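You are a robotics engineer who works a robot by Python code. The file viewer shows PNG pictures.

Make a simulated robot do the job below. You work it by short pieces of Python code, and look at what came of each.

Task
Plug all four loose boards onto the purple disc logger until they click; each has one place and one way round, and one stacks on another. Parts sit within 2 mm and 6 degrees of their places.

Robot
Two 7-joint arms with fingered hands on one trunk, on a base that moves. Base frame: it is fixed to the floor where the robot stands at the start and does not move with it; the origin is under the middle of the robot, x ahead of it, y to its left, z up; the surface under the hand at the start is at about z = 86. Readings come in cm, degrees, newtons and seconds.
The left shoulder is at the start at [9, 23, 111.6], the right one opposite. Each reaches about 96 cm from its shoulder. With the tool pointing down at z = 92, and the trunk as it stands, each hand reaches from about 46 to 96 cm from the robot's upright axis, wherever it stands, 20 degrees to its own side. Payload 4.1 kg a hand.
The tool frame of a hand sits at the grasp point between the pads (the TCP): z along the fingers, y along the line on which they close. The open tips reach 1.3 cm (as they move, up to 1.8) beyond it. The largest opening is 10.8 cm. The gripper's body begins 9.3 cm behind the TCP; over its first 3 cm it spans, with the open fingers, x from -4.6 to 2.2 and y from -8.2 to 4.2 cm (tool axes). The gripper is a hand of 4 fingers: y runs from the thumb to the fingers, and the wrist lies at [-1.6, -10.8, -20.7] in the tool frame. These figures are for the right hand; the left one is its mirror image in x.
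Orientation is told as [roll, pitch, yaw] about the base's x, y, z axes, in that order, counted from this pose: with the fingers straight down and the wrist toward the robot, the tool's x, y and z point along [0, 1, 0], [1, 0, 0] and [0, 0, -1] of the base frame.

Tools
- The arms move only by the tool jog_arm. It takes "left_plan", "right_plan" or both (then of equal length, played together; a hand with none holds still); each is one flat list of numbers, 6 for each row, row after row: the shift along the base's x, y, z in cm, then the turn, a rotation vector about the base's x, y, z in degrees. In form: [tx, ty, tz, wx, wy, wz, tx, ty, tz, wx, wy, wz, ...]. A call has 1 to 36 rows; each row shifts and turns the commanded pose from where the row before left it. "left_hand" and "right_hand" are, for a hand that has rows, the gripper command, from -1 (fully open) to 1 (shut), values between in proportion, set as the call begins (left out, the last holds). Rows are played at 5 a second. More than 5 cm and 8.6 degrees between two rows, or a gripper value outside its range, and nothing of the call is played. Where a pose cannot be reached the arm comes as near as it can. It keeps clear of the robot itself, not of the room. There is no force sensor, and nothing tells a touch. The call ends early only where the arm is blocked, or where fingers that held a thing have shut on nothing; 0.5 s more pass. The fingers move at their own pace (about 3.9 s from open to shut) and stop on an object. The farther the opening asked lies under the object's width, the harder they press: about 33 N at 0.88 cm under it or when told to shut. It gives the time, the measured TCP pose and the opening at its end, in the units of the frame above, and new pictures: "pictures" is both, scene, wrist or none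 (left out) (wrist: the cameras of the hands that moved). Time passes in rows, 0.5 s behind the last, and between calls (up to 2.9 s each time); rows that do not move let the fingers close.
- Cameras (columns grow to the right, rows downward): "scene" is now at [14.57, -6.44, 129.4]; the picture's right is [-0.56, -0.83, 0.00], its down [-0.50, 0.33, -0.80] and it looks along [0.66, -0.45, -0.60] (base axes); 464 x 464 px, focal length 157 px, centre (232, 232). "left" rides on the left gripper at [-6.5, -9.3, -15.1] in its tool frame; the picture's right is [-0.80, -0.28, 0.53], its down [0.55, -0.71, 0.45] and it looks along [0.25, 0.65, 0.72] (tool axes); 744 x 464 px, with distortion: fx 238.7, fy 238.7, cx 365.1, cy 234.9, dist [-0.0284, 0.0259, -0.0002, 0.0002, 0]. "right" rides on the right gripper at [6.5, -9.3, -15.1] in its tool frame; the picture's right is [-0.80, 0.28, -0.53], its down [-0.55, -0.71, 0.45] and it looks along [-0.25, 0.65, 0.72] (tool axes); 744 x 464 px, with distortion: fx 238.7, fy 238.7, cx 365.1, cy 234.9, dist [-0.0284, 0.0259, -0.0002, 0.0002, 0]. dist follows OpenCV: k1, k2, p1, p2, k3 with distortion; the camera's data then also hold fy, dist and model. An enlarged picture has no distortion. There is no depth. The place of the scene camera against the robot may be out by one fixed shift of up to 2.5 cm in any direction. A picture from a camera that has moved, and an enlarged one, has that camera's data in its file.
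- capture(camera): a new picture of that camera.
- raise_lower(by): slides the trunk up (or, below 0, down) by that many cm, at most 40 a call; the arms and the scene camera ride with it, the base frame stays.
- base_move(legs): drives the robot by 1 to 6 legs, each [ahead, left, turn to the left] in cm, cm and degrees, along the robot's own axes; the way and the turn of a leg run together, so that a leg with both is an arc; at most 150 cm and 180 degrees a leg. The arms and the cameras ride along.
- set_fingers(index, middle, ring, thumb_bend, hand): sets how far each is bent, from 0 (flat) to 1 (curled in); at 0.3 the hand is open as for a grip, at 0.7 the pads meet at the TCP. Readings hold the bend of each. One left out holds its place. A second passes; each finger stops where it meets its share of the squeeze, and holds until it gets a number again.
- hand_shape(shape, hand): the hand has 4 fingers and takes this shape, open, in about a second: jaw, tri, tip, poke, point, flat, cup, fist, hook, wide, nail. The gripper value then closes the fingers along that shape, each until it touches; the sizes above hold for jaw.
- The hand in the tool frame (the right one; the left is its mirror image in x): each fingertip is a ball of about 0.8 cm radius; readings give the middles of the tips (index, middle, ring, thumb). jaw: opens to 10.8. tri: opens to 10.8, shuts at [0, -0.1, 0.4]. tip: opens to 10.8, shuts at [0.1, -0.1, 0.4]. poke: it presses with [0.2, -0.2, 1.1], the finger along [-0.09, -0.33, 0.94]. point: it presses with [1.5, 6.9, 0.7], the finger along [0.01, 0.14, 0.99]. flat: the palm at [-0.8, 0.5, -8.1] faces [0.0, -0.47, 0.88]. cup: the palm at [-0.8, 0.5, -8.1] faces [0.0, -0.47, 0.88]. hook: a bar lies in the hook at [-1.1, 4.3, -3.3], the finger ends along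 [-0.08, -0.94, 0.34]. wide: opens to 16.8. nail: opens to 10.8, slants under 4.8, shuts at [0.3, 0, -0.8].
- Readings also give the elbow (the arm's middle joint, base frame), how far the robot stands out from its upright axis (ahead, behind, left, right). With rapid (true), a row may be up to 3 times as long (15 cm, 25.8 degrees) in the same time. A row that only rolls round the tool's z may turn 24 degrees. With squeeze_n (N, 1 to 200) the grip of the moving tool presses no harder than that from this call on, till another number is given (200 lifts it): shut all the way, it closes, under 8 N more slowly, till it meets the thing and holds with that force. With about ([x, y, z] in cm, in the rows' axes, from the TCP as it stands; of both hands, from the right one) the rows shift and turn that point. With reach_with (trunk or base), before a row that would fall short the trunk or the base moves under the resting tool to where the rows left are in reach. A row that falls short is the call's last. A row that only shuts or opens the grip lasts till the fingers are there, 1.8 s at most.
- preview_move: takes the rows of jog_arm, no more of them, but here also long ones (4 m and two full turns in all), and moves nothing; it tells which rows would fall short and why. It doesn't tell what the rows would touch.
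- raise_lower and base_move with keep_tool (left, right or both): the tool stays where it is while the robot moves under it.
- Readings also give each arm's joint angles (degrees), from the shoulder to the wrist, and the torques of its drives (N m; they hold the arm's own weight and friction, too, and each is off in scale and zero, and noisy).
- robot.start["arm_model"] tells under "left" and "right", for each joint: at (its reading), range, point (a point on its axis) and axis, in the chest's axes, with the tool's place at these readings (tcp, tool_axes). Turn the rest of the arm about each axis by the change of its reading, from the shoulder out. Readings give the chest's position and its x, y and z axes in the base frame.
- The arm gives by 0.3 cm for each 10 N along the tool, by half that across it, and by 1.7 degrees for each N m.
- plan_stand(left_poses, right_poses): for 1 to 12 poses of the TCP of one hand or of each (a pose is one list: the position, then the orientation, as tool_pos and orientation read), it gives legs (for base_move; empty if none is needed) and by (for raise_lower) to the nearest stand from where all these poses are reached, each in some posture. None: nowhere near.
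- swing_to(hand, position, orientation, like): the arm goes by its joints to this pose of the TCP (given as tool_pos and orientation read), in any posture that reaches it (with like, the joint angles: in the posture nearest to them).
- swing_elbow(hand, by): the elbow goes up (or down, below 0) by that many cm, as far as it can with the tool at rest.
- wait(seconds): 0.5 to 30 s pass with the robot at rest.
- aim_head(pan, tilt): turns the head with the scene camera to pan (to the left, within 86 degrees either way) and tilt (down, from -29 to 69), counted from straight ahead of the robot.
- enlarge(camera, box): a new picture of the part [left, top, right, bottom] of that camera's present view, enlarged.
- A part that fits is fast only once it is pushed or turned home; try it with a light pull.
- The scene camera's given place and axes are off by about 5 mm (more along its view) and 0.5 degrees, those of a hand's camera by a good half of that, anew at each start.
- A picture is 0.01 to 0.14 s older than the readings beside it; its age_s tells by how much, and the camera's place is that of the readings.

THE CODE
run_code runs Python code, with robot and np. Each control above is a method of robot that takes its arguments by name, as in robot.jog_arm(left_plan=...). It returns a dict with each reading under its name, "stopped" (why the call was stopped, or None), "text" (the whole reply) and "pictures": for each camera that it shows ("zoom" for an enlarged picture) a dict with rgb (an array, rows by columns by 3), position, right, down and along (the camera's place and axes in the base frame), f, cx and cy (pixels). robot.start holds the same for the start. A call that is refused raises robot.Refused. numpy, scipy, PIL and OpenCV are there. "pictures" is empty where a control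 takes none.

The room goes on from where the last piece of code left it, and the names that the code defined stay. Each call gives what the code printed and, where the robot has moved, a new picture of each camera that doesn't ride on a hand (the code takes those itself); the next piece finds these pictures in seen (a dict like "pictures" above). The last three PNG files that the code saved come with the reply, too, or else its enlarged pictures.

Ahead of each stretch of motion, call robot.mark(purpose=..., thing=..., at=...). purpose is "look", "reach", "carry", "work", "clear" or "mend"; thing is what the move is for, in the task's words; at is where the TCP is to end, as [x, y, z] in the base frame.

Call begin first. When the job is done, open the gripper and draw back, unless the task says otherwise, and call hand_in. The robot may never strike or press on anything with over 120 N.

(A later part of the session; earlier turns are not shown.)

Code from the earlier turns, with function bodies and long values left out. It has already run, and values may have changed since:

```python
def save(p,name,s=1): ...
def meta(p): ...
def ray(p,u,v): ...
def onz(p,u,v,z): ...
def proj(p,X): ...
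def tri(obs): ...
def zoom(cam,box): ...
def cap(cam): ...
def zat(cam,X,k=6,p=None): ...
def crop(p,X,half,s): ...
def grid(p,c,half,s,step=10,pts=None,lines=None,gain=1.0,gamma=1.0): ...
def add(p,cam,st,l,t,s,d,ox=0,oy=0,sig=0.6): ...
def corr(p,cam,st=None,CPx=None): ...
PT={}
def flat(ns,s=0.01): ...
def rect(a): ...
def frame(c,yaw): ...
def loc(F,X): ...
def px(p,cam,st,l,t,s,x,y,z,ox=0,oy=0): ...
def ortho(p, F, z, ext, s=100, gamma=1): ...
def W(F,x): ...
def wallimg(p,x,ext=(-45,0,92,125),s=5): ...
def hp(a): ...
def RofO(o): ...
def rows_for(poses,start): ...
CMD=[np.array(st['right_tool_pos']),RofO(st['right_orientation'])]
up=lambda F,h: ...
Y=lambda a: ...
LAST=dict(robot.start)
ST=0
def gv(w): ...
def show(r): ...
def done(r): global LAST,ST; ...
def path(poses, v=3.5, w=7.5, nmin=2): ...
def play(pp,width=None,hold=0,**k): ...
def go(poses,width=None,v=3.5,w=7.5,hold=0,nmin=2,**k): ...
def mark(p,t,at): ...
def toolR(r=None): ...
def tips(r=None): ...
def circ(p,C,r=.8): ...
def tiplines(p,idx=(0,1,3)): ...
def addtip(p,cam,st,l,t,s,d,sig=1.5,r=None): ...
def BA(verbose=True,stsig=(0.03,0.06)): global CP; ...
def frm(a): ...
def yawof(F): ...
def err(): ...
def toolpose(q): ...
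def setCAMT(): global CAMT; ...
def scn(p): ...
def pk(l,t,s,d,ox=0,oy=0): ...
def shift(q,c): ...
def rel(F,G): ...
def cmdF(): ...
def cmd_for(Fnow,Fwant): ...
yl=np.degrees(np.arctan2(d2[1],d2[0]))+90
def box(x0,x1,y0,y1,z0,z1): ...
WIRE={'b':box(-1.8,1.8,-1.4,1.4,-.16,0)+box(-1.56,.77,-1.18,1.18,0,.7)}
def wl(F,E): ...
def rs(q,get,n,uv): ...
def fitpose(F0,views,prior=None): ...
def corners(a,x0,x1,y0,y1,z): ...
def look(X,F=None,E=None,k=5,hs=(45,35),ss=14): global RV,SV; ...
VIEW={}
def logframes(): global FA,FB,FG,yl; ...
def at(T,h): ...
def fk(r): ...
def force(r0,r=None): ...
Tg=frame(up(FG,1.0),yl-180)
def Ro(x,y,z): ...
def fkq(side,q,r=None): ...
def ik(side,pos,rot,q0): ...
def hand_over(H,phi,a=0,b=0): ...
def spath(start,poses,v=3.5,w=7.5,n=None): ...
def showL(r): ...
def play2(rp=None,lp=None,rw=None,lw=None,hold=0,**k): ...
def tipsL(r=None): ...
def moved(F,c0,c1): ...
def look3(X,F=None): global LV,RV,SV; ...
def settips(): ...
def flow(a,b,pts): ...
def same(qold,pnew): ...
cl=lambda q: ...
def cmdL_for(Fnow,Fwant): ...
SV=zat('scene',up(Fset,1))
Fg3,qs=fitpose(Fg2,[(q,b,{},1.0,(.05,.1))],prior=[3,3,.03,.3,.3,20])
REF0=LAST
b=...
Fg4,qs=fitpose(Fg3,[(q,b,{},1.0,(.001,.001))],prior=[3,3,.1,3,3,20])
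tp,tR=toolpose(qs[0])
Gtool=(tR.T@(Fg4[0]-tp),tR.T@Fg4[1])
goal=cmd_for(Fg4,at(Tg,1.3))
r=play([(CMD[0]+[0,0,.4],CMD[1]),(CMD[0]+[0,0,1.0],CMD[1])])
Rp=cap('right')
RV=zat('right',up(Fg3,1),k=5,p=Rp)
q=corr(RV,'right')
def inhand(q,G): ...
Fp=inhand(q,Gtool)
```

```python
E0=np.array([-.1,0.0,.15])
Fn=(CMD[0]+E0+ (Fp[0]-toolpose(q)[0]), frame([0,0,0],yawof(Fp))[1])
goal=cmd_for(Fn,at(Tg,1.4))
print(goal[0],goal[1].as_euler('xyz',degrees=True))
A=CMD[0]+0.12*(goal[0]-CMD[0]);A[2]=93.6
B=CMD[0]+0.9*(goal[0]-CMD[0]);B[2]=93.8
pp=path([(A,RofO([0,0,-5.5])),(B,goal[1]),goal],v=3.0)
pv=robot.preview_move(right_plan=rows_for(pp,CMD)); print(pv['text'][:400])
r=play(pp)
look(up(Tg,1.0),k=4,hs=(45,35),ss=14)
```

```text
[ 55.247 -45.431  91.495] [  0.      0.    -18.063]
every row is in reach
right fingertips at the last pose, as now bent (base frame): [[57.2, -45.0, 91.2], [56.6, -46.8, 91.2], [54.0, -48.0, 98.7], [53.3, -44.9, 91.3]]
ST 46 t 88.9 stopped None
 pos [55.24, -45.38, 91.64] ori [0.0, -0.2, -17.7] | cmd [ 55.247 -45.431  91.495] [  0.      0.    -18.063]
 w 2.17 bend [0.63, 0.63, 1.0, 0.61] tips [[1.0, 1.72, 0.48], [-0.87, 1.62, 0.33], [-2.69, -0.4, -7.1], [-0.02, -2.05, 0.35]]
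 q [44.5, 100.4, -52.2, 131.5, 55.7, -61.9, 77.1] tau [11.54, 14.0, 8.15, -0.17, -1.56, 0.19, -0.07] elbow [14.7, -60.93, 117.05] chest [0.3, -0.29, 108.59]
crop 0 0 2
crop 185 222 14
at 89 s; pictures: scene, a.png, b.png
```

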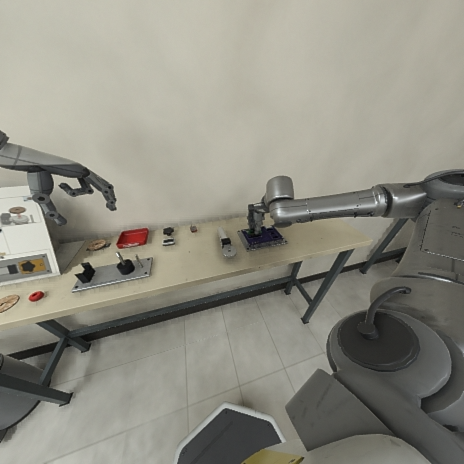

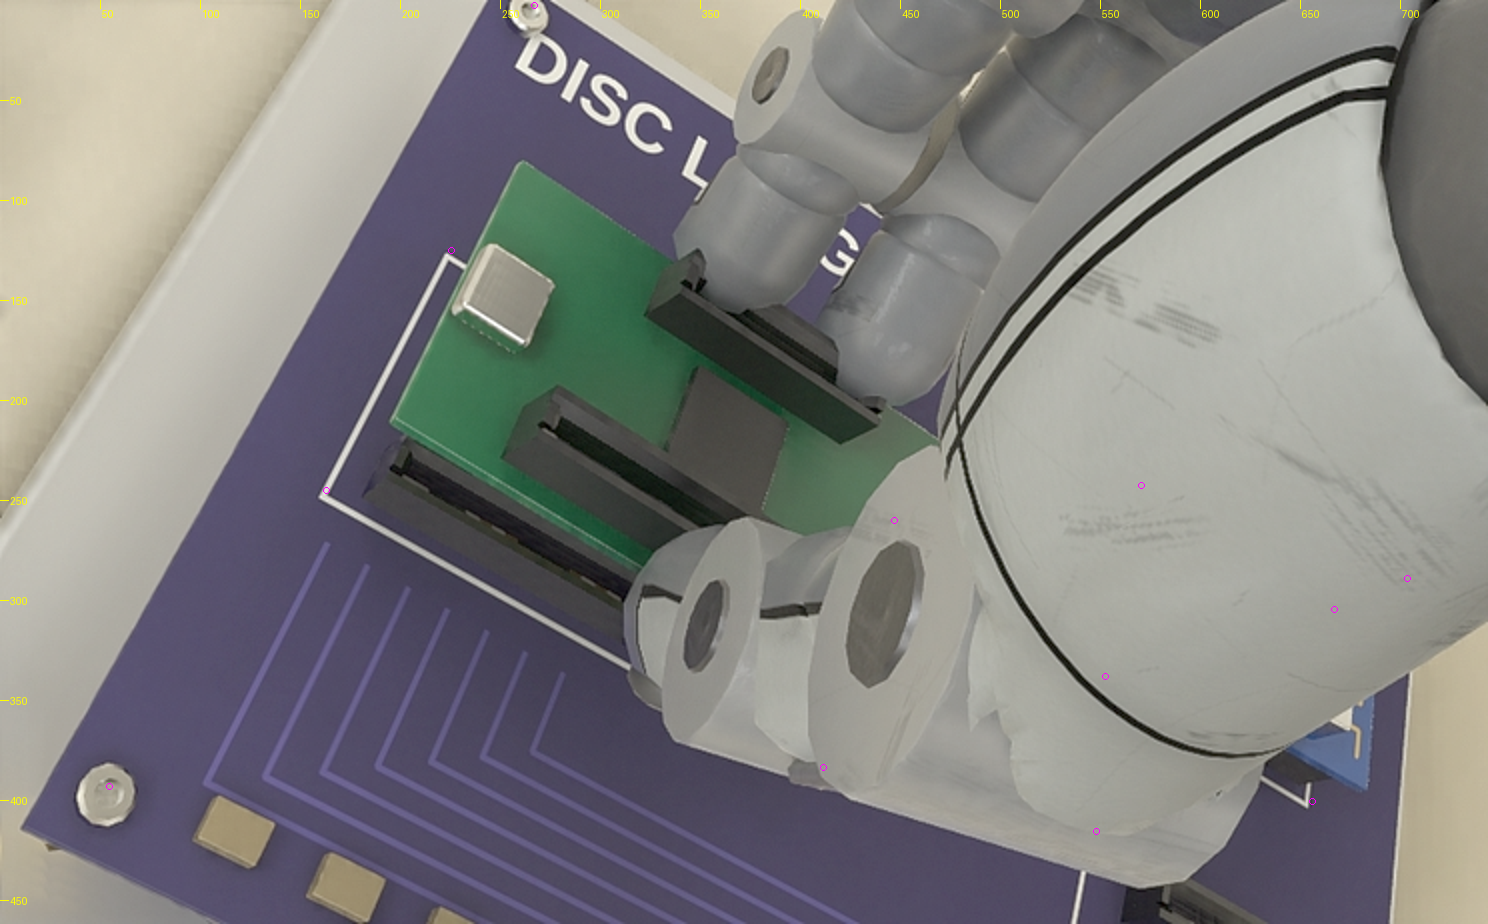

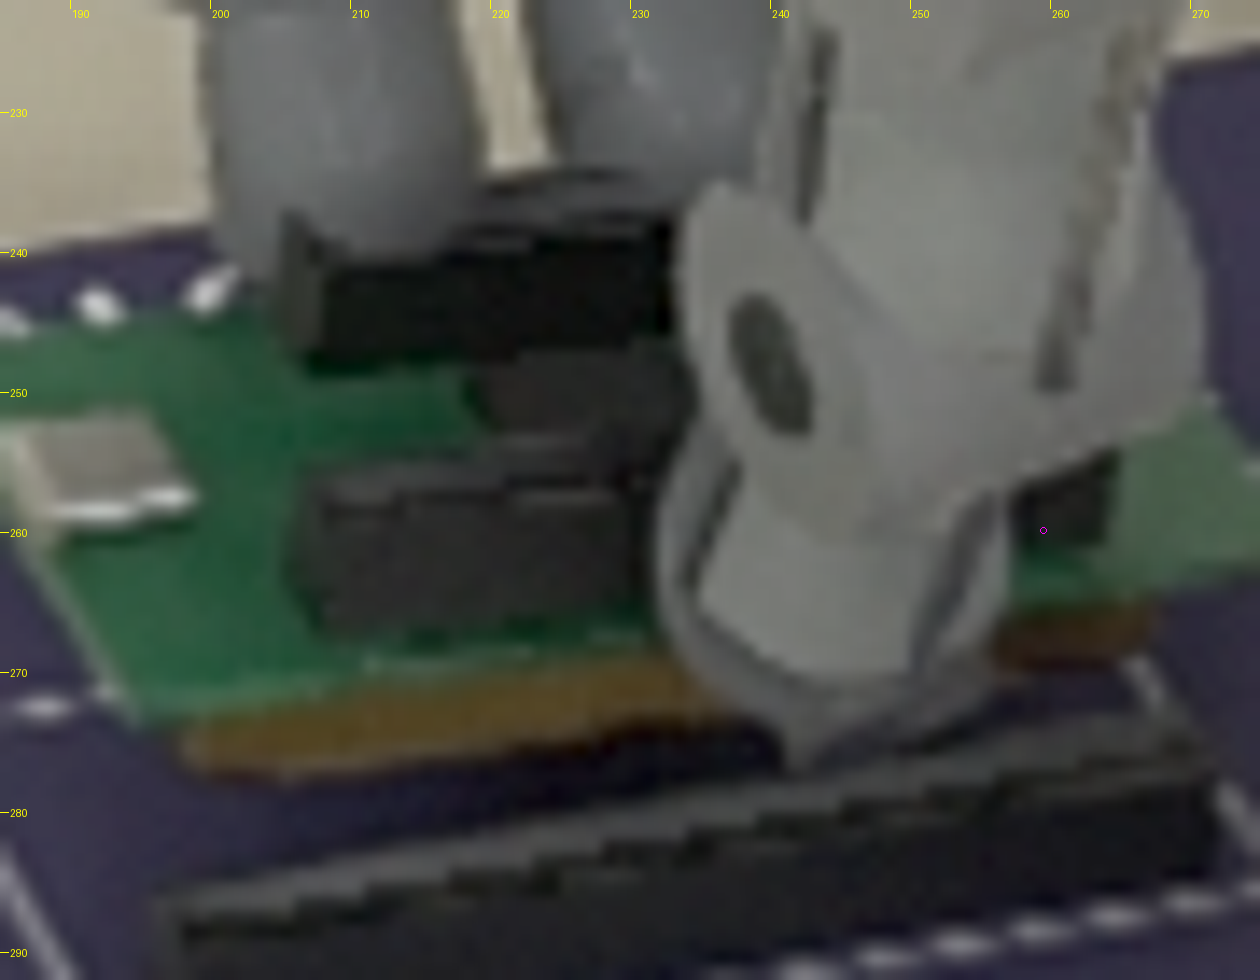

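```python
lm=[PT[n] for n in PT if n[0] in 'GAB' or n[:2]=='sc']
print([n for n in PT])
save(grid(scn(SV),up(Tg,1.0),(65,45),11,10,gamma=.65),'b.png')
for n in PT:
    if n[0] in 'GAB' or n[:2]=='sc': print(n,np.round(proj(corr(RV,'right'),PT[n])*2),np.round((proj(scn(SV),PT[n])-[165,212])*11))
```

```text
['gFL', 'gFR', 'gNR', 'gNL', 'gsLFL', 'gsLFR', 'gsSFL', 'gsSFR', 'dsFL', 'dsFR', 'dsNR', 'dsNL', 'dNL', 'dNR', 'rFR', 'rNR', 'rNL', 'spot1', 'GFL', 'GFR', 'GNR', 'GNL', 'AFL', 'AFR', 'ANR', 'ANL', 'BFL', 'BFR', 'BNR', 'BNL', 'scNL', 'scFR', 'bFL', 'bNL', 'rFL', 'bNR', 'bcNL', 'bcNR', 'bcFL', 'spot2', 'bFR', 'bcFR', 'scFL', 'Li', 'Lm', 'Lt']
crop 165 212 11
GFL [451. 250.] [156. 681.]
GFR [895. 520.] [1040.  527.]
GNR [823. 767.] [1234.  804.]
GNL [327. 491.] [323. 971.]
AFL [1142.  485.] [1352.  249.]
AFR [1334.  609.] [1811.  172.]
ANR [1313.  801.] [1996.  392.]
ANL [1106.  676.] [1527.  474.]
BFL [1097.  831.] [1689.  625.]
BFR [1279.  936.] [2086.  554.]
BNR [1235. 1302.] [2379.  909.]
BNL [1028. 1197.] [1967.  986.]
scNL [109. 786.] [ 437. 1304.]
scFR [1407.  578.] [1888.   48.]
scFL [534.   6.] [-83. 376.]
at 89 s; pictures: b.png
```

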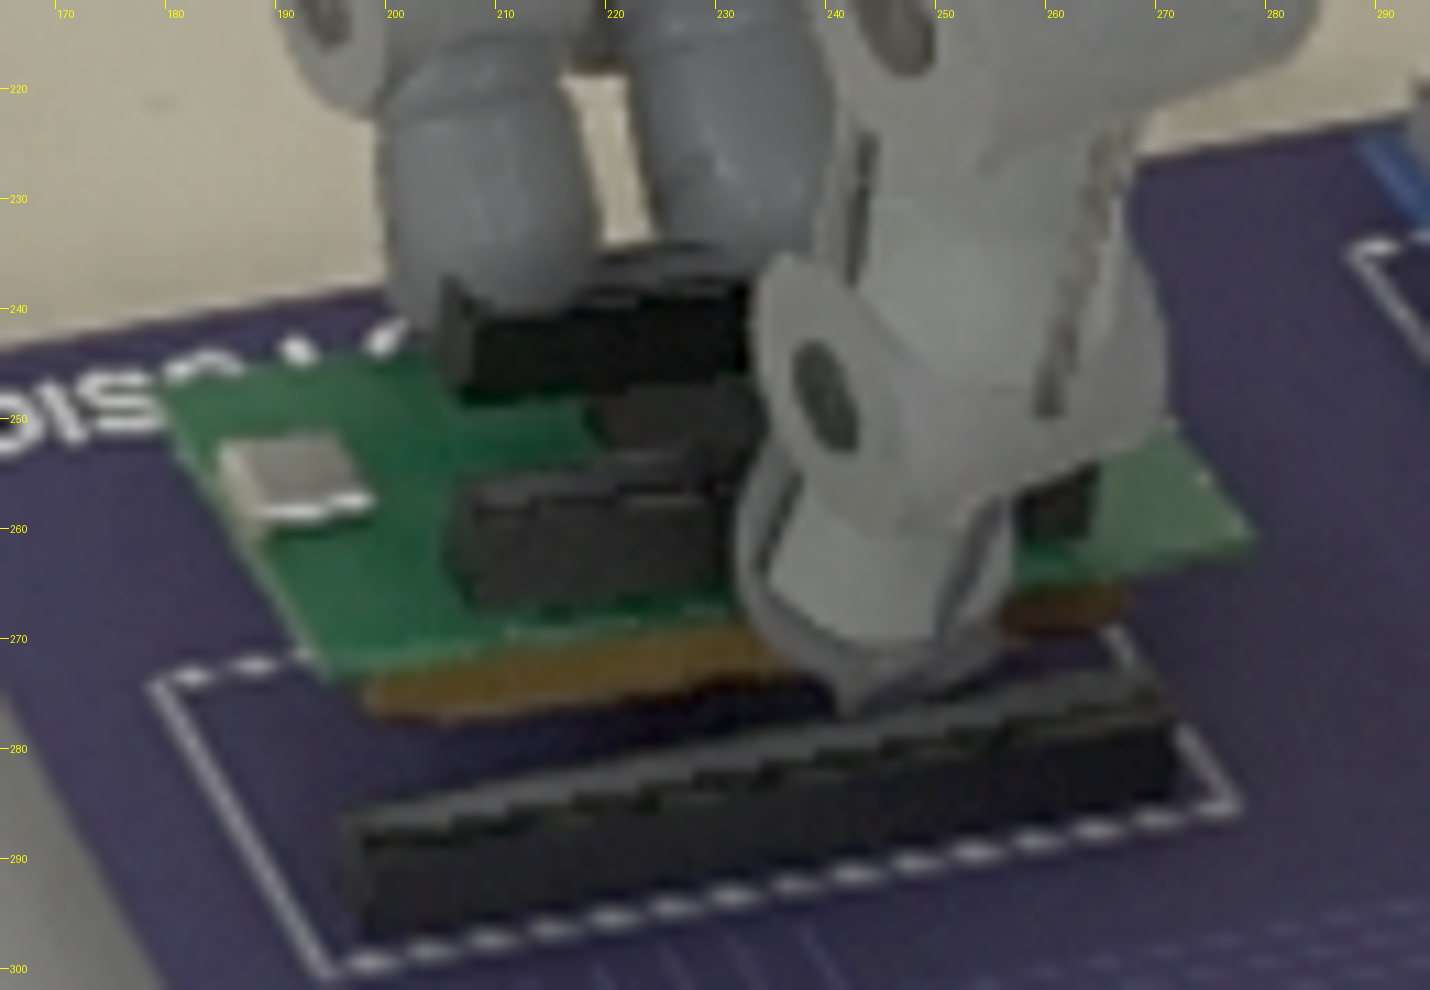

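```python
b=pk(0,0,2,dict(gNR=(523,160),gFR=(390,419),gsSNR=(699,249),gsSFR=(678,288),gsSFL=(878,425),gsLNR=(559,385),gsLFR=(535,433),gsL0FR=(502,457),gsS0FR=(645,315),gsS0FL=(841,444)))
b.update(pk(0,0,2,{'gNR-gNL':(936,437),'gFR-gFL':(640,567)}))
l=pk(0,0,2,dict(GFL=(447,256),GNL=(322,497),ANR=(1308,805),scNL=(105,793),scFL=(529,13)))
l.update(pk(0,0,2,{'GNL-GNR':(628,667),'BFL-BNL':(1080,900)}))
bs=pk(165,212,11,dict(gNR=(150,388),gFR=(325,668),gFL=(1257,535),gsL0FR=(478,612),gsS0FR=(465,405)))
ls=pk(165,212,11,dict(GFL=(156,684),GNL=(325,972),GNR=(1235,805),AFL=(1352,251)))
Fc,qs=fitpose(at(Tg,1.4),[(corr(RV,'right'),b,l,1.0,(.15,.3)),(scn(SV),bs,ls,.4,(.1,.1))])
print(rel(Tg,Fc), rel(frame(Tg[0],yl),Fc)[0])
save(grid(qs[0],(372,231),(372,231),2,50,gamma=.65,lines=wl(Fc,WIRE['g'])),'a.png')
save(grid(qs[1],up(Tg,1.0),(65,45),11,10,gamma=.65,lines=wl(Fc,WIRE['g'])),'b.png')
```

```text
{'gNR': [-0.4, 0.3], 'gFR': [2.4, -0.3], 'gsSNR': [-0.8, -1.3], 'gsSFR': [0.9, 1.3], 'gsSFL': [2.2, -0.2], 'gsLNR': [-0.6, -1.0], 'gsLFR': [0.2, 0.8], 'gsL0FR': [-1.7, 0.2], 'gsS0FR': [-1.3, 0.1], 'gsS0FL': [0.2, 0.4], 'gNR-gNL': [0.3], 'gFR-gFL': [0.3]} {'GFL': [-0.2, 0.4], 'GNL': [-0.0, 0.2], 'ANR': [-0.1, 0.2], 'scNL': [-0.1, -0.1], 'scFL': [0.3, -0.4], 'GNL-GNR': [0.1], 'BFL-BNL': [-0.4]}
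{'gNR': [0.1, -0.6], 'gFR': [0.2, -0.6], 'gFL': [0.2, 0.1], 'gsL0FR': [-0.4, 0.8], 'gsS0FR': [-0.2, 0.8]} {'GFL': [0.1, -0.1], 'GNL': [-0.1, 0.0], 'GNR': [-0.0, -0.0], 'AFL': [0.1, -0.1]}
sd [0.029 0.029 0.047 0.359 0.44  0.225] cams [ 0.011 -0.009  0.096  0.022 -0.091 -0.021  0.001  0.015  0.002  0.007
 -0.019 -0.017]
(array([ 0.102, -0.204,  1.464]), array([-2.968, -1.357,  0.168])) [-0.102  0.204  1.464]
crop 0 0 2
crop 165 212 11
at 89 s; pictures: a.png, b.png
```

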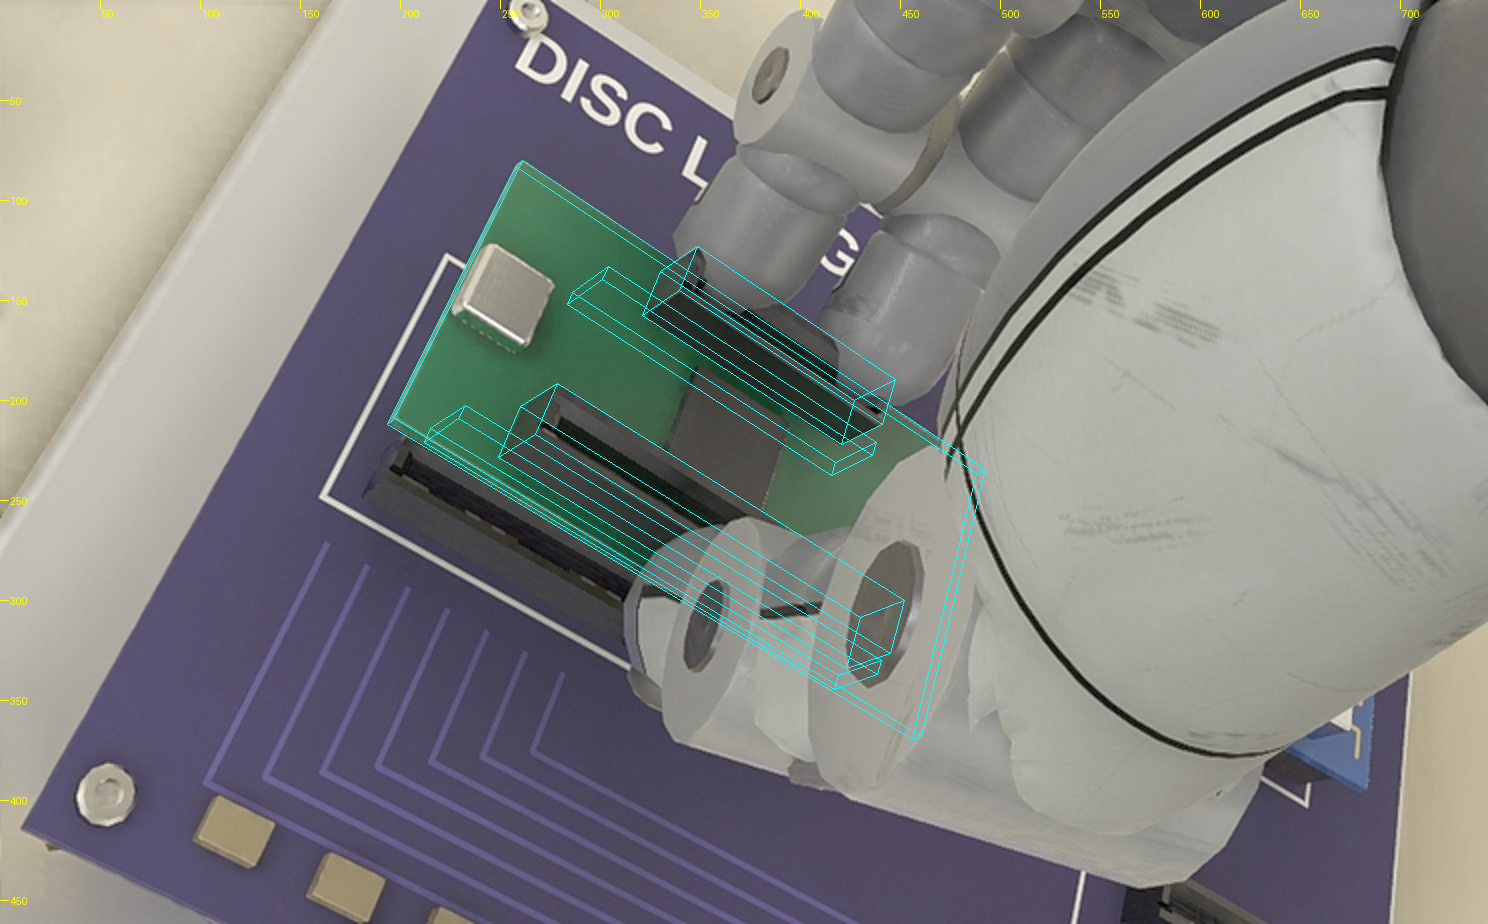

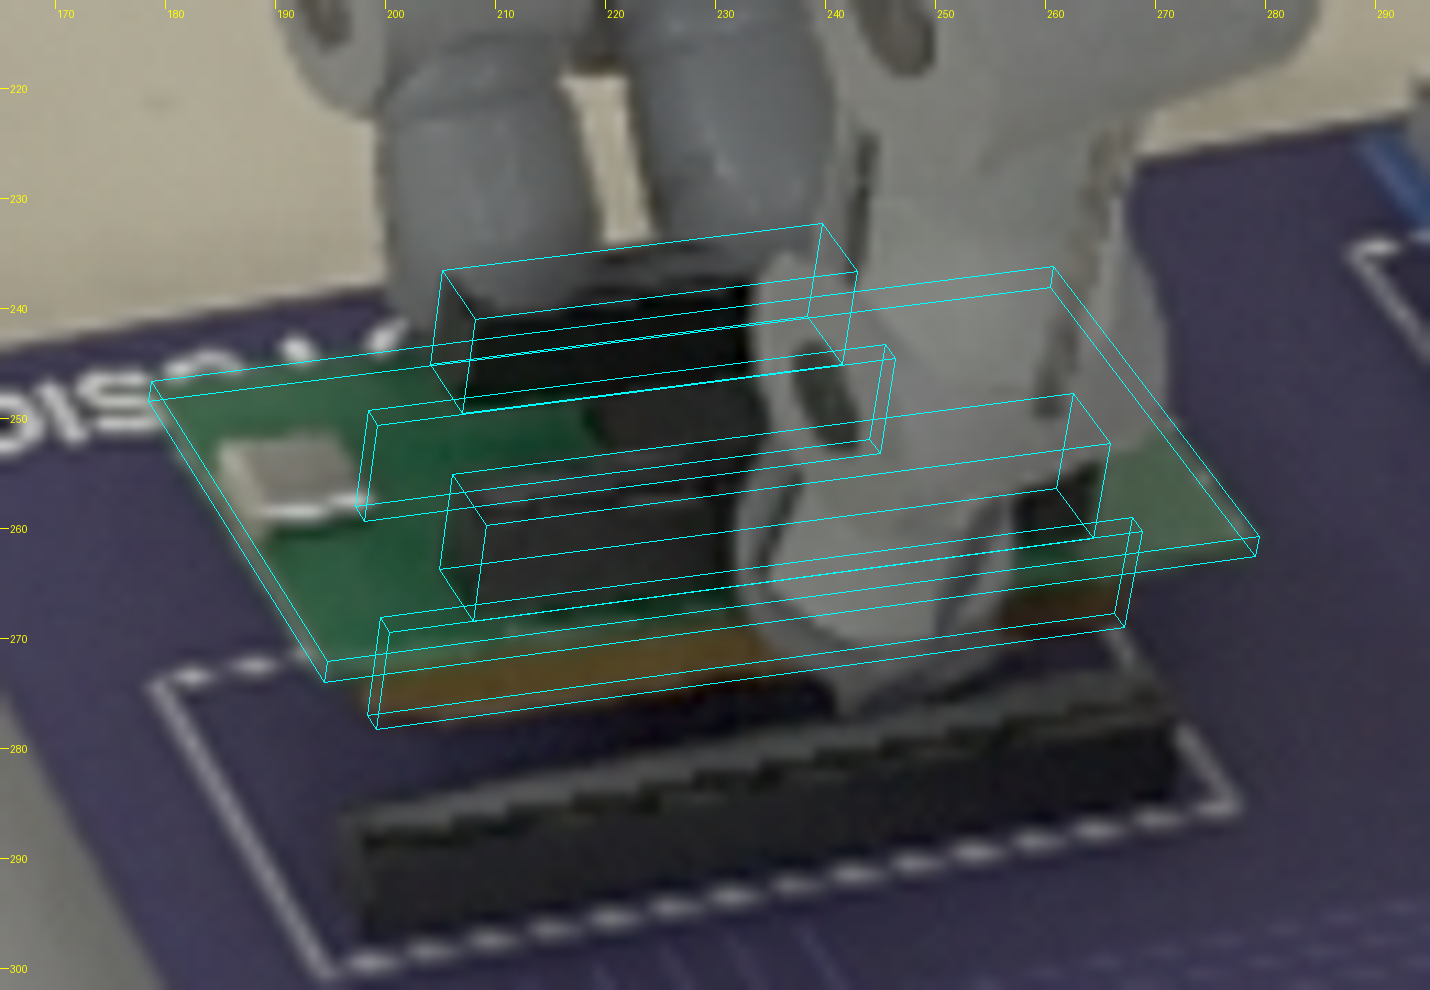

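```python
REF=LAST
Fcur=Fc
pp=[cmd_for(Fcur,at(Tg,h)) for h in (1.15,0.9,0.7,0.5,0.35)]
NEUT=cmd_for(Fcur,at(Tg,0.04))
r=play(pp)
print(err(),force(REF))
def look2(X,k=4,hs=(65,45),ss=11,F=None,E=None):
    global RV,SV
    Rp=cap('right'); RV=zat('right',X,k=k,p=Rp); SV=zat('scene',X)
    VIEW[ST]=(RV,SV,CMD[0].copy(),CMD[1])
    L=wl(F,E) if F is not None else None
    save(grid(corr(RV,'right'),(372,231),(372,231),2,50,gamma=.65,lines=L),'a.png')
    save(grid(scn(SV),X,hs,ss,10,gamma=.65,lines=L),'b.png')
look2(up(Tg,1.0))
```

```text
ST 47 t 90.4 stopped None
 pos [55.38, -45.6, 90.68] ori [-2.9, -1.3, -18.3] | cmd [ 55.276 -45.603  90.398] [ -2.952  -1.391 -18.16 ]
 w 2.18 bend [0.63, 0.63, 1.0, 0.61] tips [[1.0, 1.72, 0.48], [-0.87, 1.62, 0.33], [-2.69, -0.4, -7.1], [-0.02, -2.05, 0.35]]
 q [43.9, 98.6, -53.0, 132.0, 51.3, -65.2, 78.4] tau [9.58, 14.55, 7.84, 0.26, -0.98, -0.02, -0.22] elbow [15.57, -60.78, 116.08] chest [0.28, -0.26, 108.59]
[0.104 0.003 0.282] [2.878 0.043 0.79 ]
crop 0 0 2
crop 165 212 11
at 90 s; pictures: scene, a.png, b.png
```

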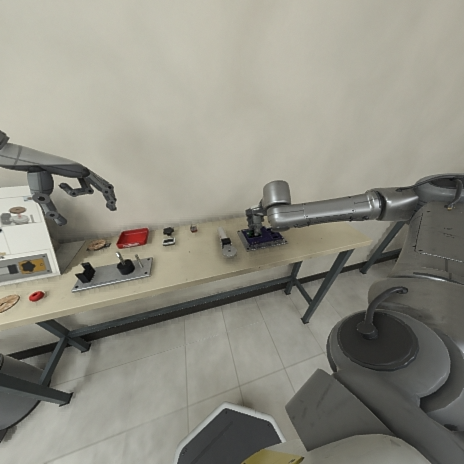

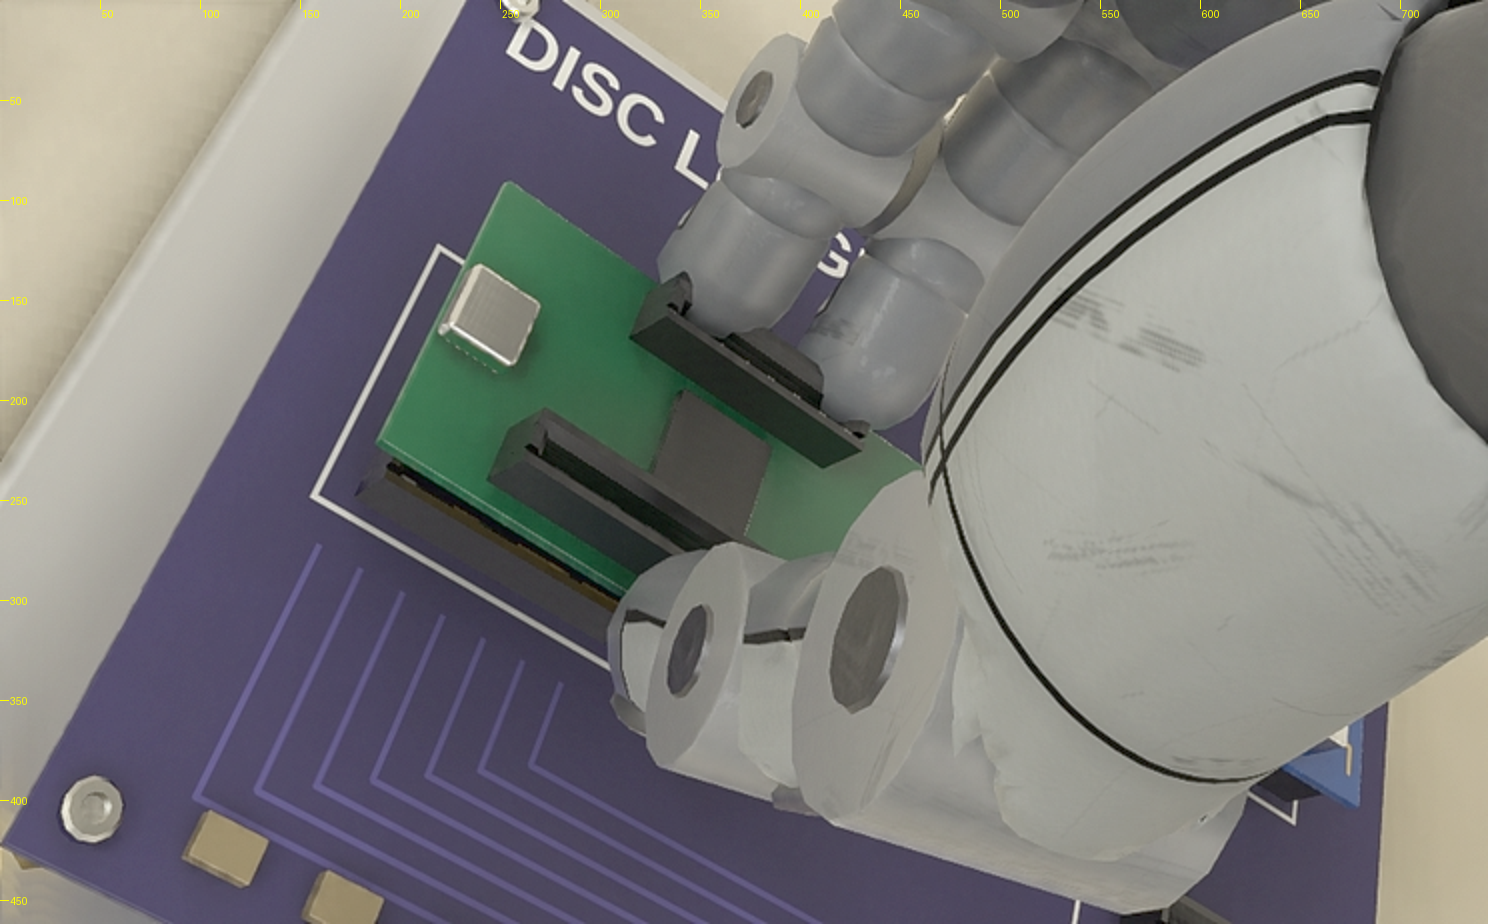

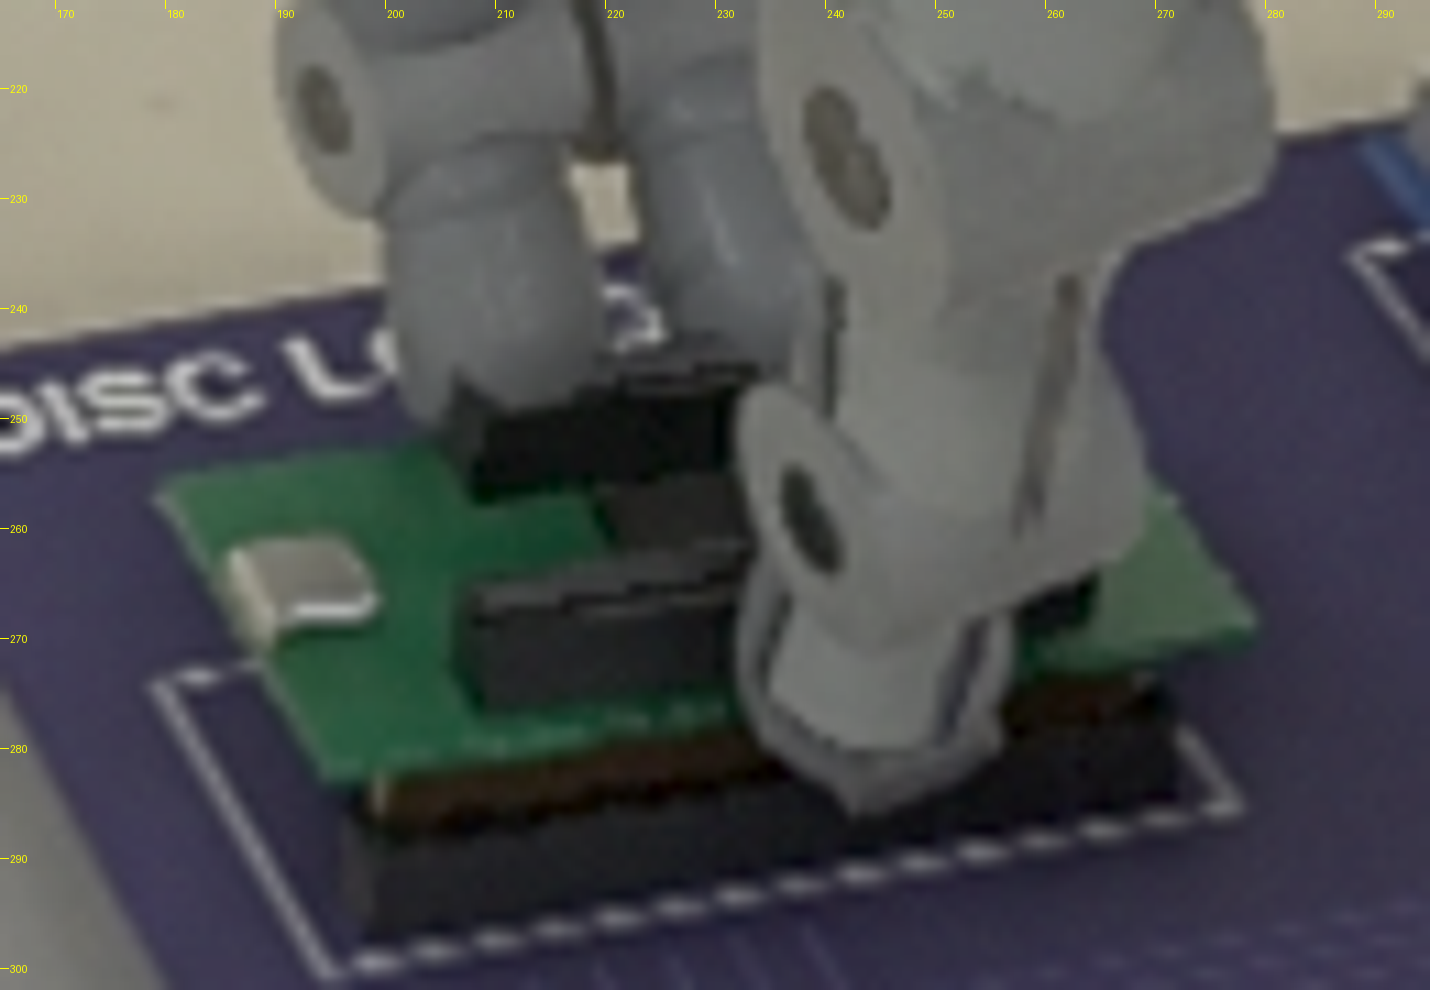

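```python
b=pk(0,0,2,dict(gNR=(509,181),gFR=(377,438),gsSNR=(684,271),gsSFR=(663,310),gsSFL=(861,448),gsLNR=(545,407),gsLFR=(521,455),gsL0FR=(488,478),gsS0FR=(630,336),gsS0FL=(823,468)))
b.update(pk(0,0,2,{'gNR-gNL':(920,465),'gFR-gFL':(626,591)}))
l=pk(0,0,2,dict(GFL=(439,246),GNL=(313,496),ANR=(1294,823),scNL=(92,808)))
l.update(pk(0,0,2,{'GNL-GNR':(608,666),'BFL-BNL':(1077,912)}))
bs=pk(165,212,11,dict(gNR=(156,484),gFR=(325,768),gFL=(1261,623),gsL0FR=(480,714),gsS0FR=(473,503)))
LSG=pk(165,212,11,dict(GFL=(156,684),GNL=(325,972),GNR=(1235,805),AFL=(1352,251)))
Fc,qs=fitpose(at(Tg,.5),[(corr(RV,'right'),b,l,1.0,(.15,.3)),(scn(SV),bs,LSG,.4,(.1,.1))])
print(rel(Tg,Fc))
```

```text
{'gNR': [-0.4, -0.2], 'gFR': [1.9, 0.1], 'gsSNR': [-0.6, -1.1], 'gsSFR': [1.3, 1.4], 'gsSFL': [2.0, 0.5], 'gsLNR': [-0.3, -1.4], 'gsLFR': [0.6, 0.4], 'gsL0FR': [-2.2, 0.1], 'gsS0FR': [-1.7, 0.5], 'gsS0FL': [-0.2, 0.4], 'gNR-gNL': [0.5], 'gFR-gFL': [0.3]} {'GFL': [-0.2, 0.9], 'GNL': [0.1, 0.2], 'ANR': [0.1, -0.4], 'scNL': [-0.3, -0.9], 'GNL-GNR': [-0.1], 'BFL-BNL': [-0.3]}
{'gNR': [0.4, -0.4], 'gFR': [0.3, -0.2], 'gFL': [-0.2, -0.1], 'gsL0FR': [-0.5, 0.8], 'gsS0FR': [-0.4, 0.4]} {'GFL': [0.2, -0.1], 'GNL': [-0.0, 0.0], 'GNR': [0.1, -0.0], 'AFL': [0.2, -0.1]}
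sd [0.029 0.03  0.046 0.349 0.444 0.232] cams [ 0.117 -0.052 -0.089  0.057  0.002 -0.028  0.011  0.01  -0.013 -0.005
 -0.012 -0.006]
(array([-0.037, -0.045,  0.586]), array([-1.229, -0.533, -0.46 ]))
at 90 s; pictures: none, as the robot has not moved
```

```python
mark('work','green board',NEUT[0])
pp=[cmd_for(Fcur,at(Tg,h)) for h in (0.15,-0.05,-0.25,-0.45,-0.65,-0.85)]
r=play(pp)
print(err(),force(REF))
look2(up(Tg,1.0))
```

```text
ST 48 t 92.1 stopped None
 pos [55.34, -45.57, 89.93] ori [-5.9, -3.4, -18.1] | cmd [ 55.312 -45.838  88.113] [ -5.904  -2.786 -18.185]
 w 2.51 bend [0.64, 0.64, 1.0, 0.59] tips [[0.88, 1.65, 0.26], [-0.94, 1.72, 0.23], [-2.69, -0.4, -7.1], [-0.02, -2.05, 0.35]]
 q [44.7, 96.9, -56.3, 132.2, 45.6, -67.2, 79.8] tau [-2.51, 5.07, -3.84, -0.44, 2.78, -0.33, -0.28] elbow [16.41, -61.29, 115.03] chest [-0.03, 0.11, 108.67]
[0.028 0.268 1.817] [-3.997  1.939 31.695]
crop 0 0 2
crop 165 209 11
at 92 s; pictures: scene, a.png, b.png
```

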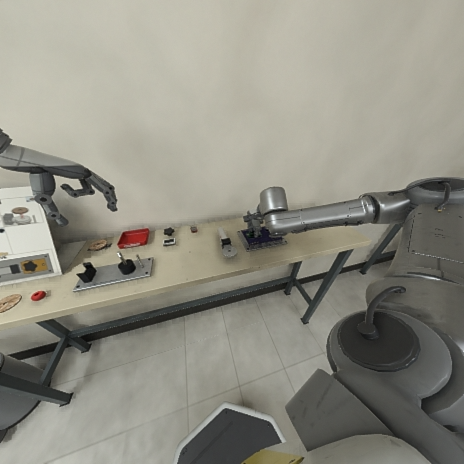

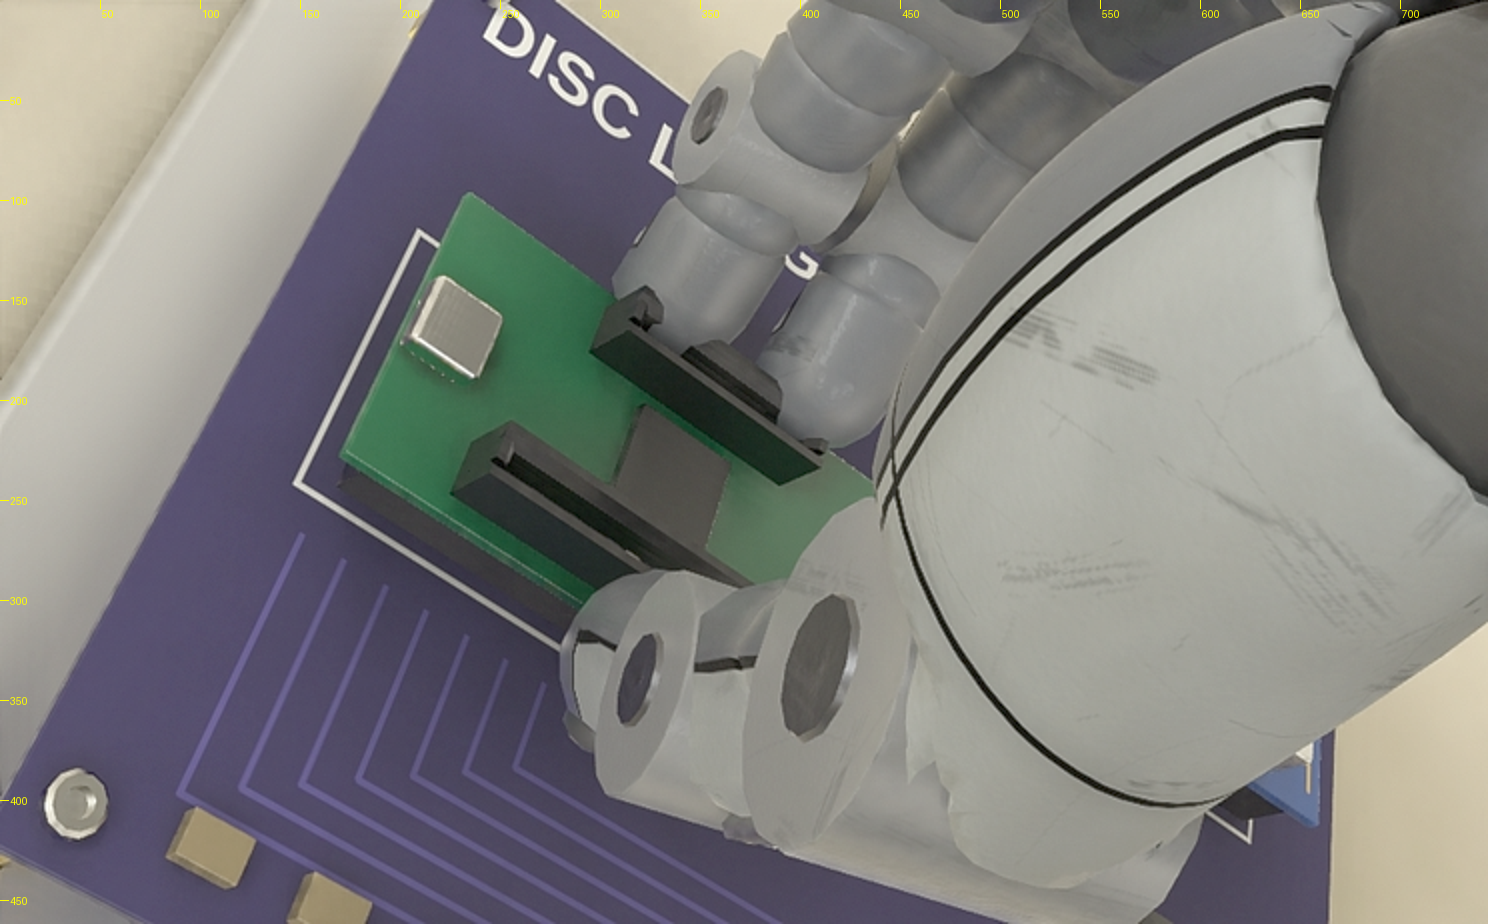

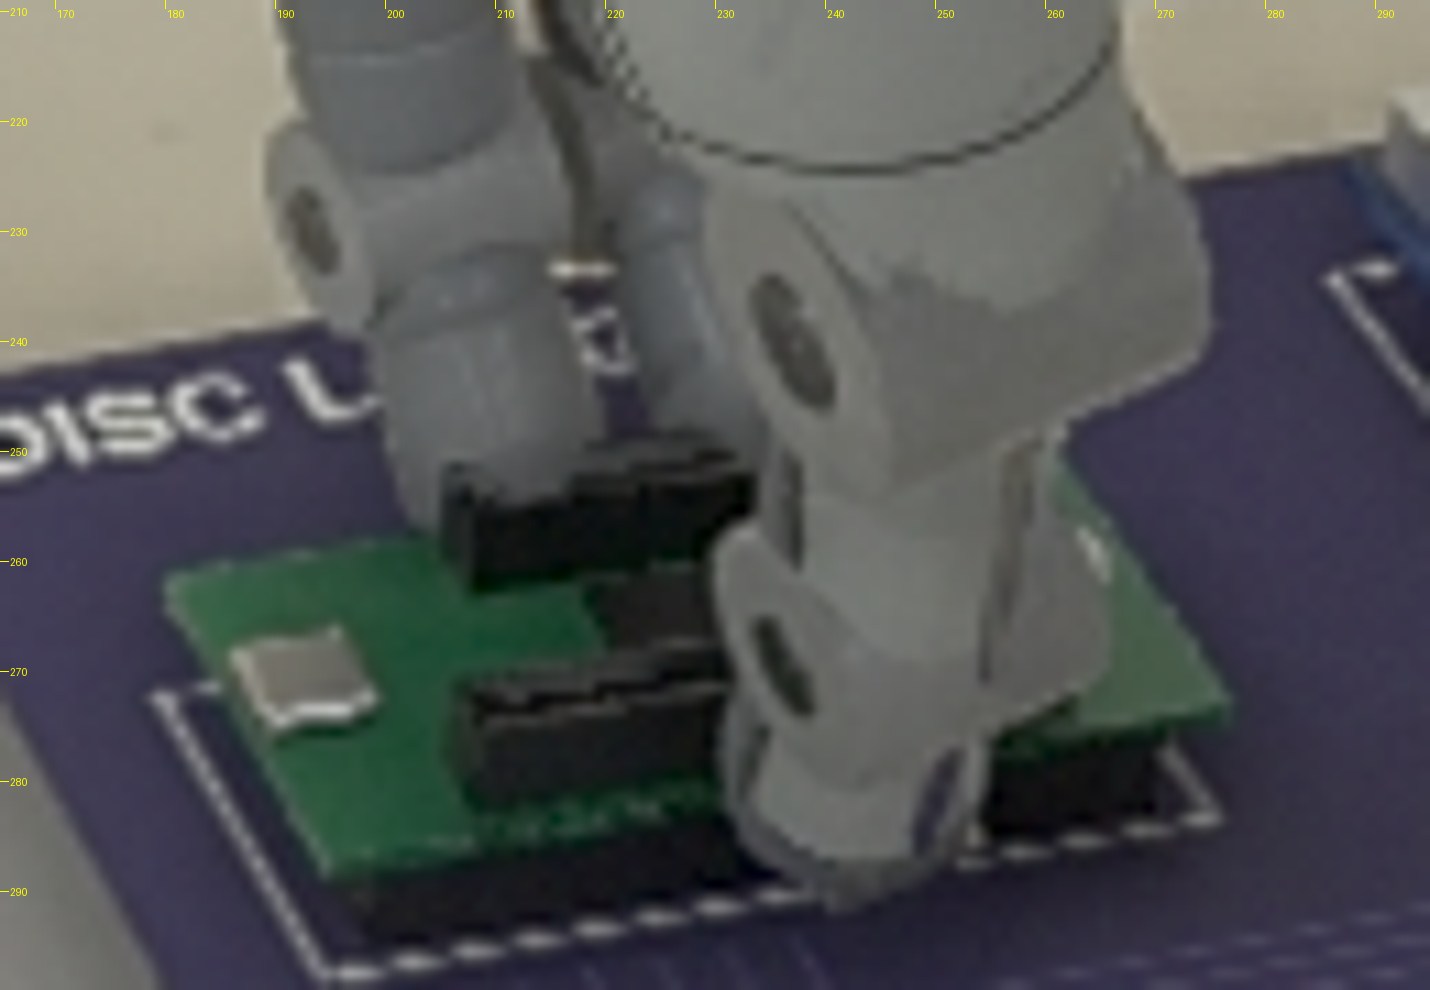

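```python
b=pk(0,0,2,dict(gNR=(470,192),gFR=(340,450),gsSNR=(646,285),gsSFR=(626,325),gsSFL=(821,465),gsLNR=(511,421),gsLFR=(487,471),gsL0FR=(451,492),gsS0FR=(590,351),gsS0FL=(780,486)))
b.update(pk(0,0,2,{'gNR-gNL':(870,480),'gFR-gFL':(583,606)}))
l=pk(0,0,2,dict(GFL=(419,231),GNL=(295,483),ANR=(1249,840),scNL=(76,803)))
l.update(pk(0,0,2,{'GNL-GNR':(558,651)}))
bs=pk(165,209,11,dict(gNR=(162,577),gFR=(327,864),gFL=(1237,699),gsL0FR=(478,808),gsS0FR=(470,593)))
ls=pk(165,209,11,dict(GFL=(158,694),GNL=(324,978),GNR=(1215,817),AFL=(1331,274)))
Fc,qs=fitpose(at(Tg,.0),[(corr(RV,'right'),b,l,1.0,(.3,.5)),(scn(SV),bs,ls,.4,(.3,.3))])
print(rel(Tg,Fc))
print(NEUT)
```

```text
{'gNR': [-0.3, -0.0], 'gFR': [2.2, 0.6], 'gsSNR': [-0.4, -0.9], 'gsSFR': [1.2, 1.3], 'gsSFL': [1.6, 0.8], 'gsLNR': [-0.5, -1.2], 'gsLFR': [0.7, -0.2], 'gsL0FR': [-2.3, 0.4], 'gsS0FR': [-1.6, 0.2], 'gsS0FL': [-0.2, 0.1], 'gNR-gNL': [0.5], 'gFR-gFL': [0.7]} {'GFL': [-0.4, 0.8], 'GNL': [0.2, 0.6], 'ANR': [-0.3, -0.0], 'scNL': [-1.0, -0.5], 'GNL-GNR': [1.2]}
{'gNR': [0.1, -0.4], 'gFR': [0.2, -0.2], 'gFL': [0.1, 0.1], 'gsL0FR': [-0.6, 0.7], 'gsS0FR': [-0.4, 0.3]} {'GFL': [0.1, -0.0], 'GNL': [-0.1, 0.0], 'GNR': [0.2, -0.1], 'AFL': [0.2, -0.3]}
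sd [0.032 0.036 0.051 0.361 0.473 0.234] cams [ 0.059  0.12   0.078 -0.099  0.262 -0.046 -0.173  0.304  0.125 -0.21
 -0.065 -0.063]
(array([-0.026,  0.005, -0.014]), array([ 0.199,  0.501, -0.237]))
(array([ 55.276, -45.603,  90.088]), Rotation.from_matrix(array([[ 0.95 ,  0.312, -0.007],
                            [-0.312,  0.949,  0.056],
                            [ 0.024, -0.051,  0.998]])))
at 92 s; pictures: none, as the robot has not moved
```

```python
mark('work','green board',NEUT[0]+[0,0,.17])
pp=spath((CMD[0],CMD[1]),[(NEUT[0]+[0,0,-.15],NEUT[1])],n=4)+[(NEUT[0]+[0,0,.05],NEUT[1]),(NEUT[0]+[0,0,.17],NEUT[1])]
r=play(pp)
print(err(),force(REF))
look2(up(Tg,1.0),F=Tg,E=WIRE['g'])
print(toolpose(corr(RV,'right'))[0]-CMD[0])
```

```text
ST 49 t 93.8 stopped None
 pos [55.31, -45.64, 90.26] ori [-3.0, -1.5, -17.9] | cmd [ 55.276 -45.603  90.258] [ -2.952  -1.391 -18.16 ]
 w 2.26 bend [0.62, 0.63, 0.99, 0.61] tips [[0.92, 1.85, 0.44], [-0.87, 1.82, 0.36], [-2.67, -0.63, -6.51], [-0.1, -2.2, 0.29]]
 q [44.8, 98.8, -55.2, 132.2, 49.8, -64.2, 79.2] tau [12.51, 15.17, 10.23, -0.49, -1.71, 0.01, -0.08] elbow [15.4, -60.81, 115.93] chest [0.5, -0.22, 108.68]
[ 0.034 -0.037  0.002] [ 1.781  0.389 -3.838]
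crop 0 0 2
crop 165 209 11
[-0.016 -0.032 -0.047]
at 94 s; pictures: scene, a.png, b.png
```

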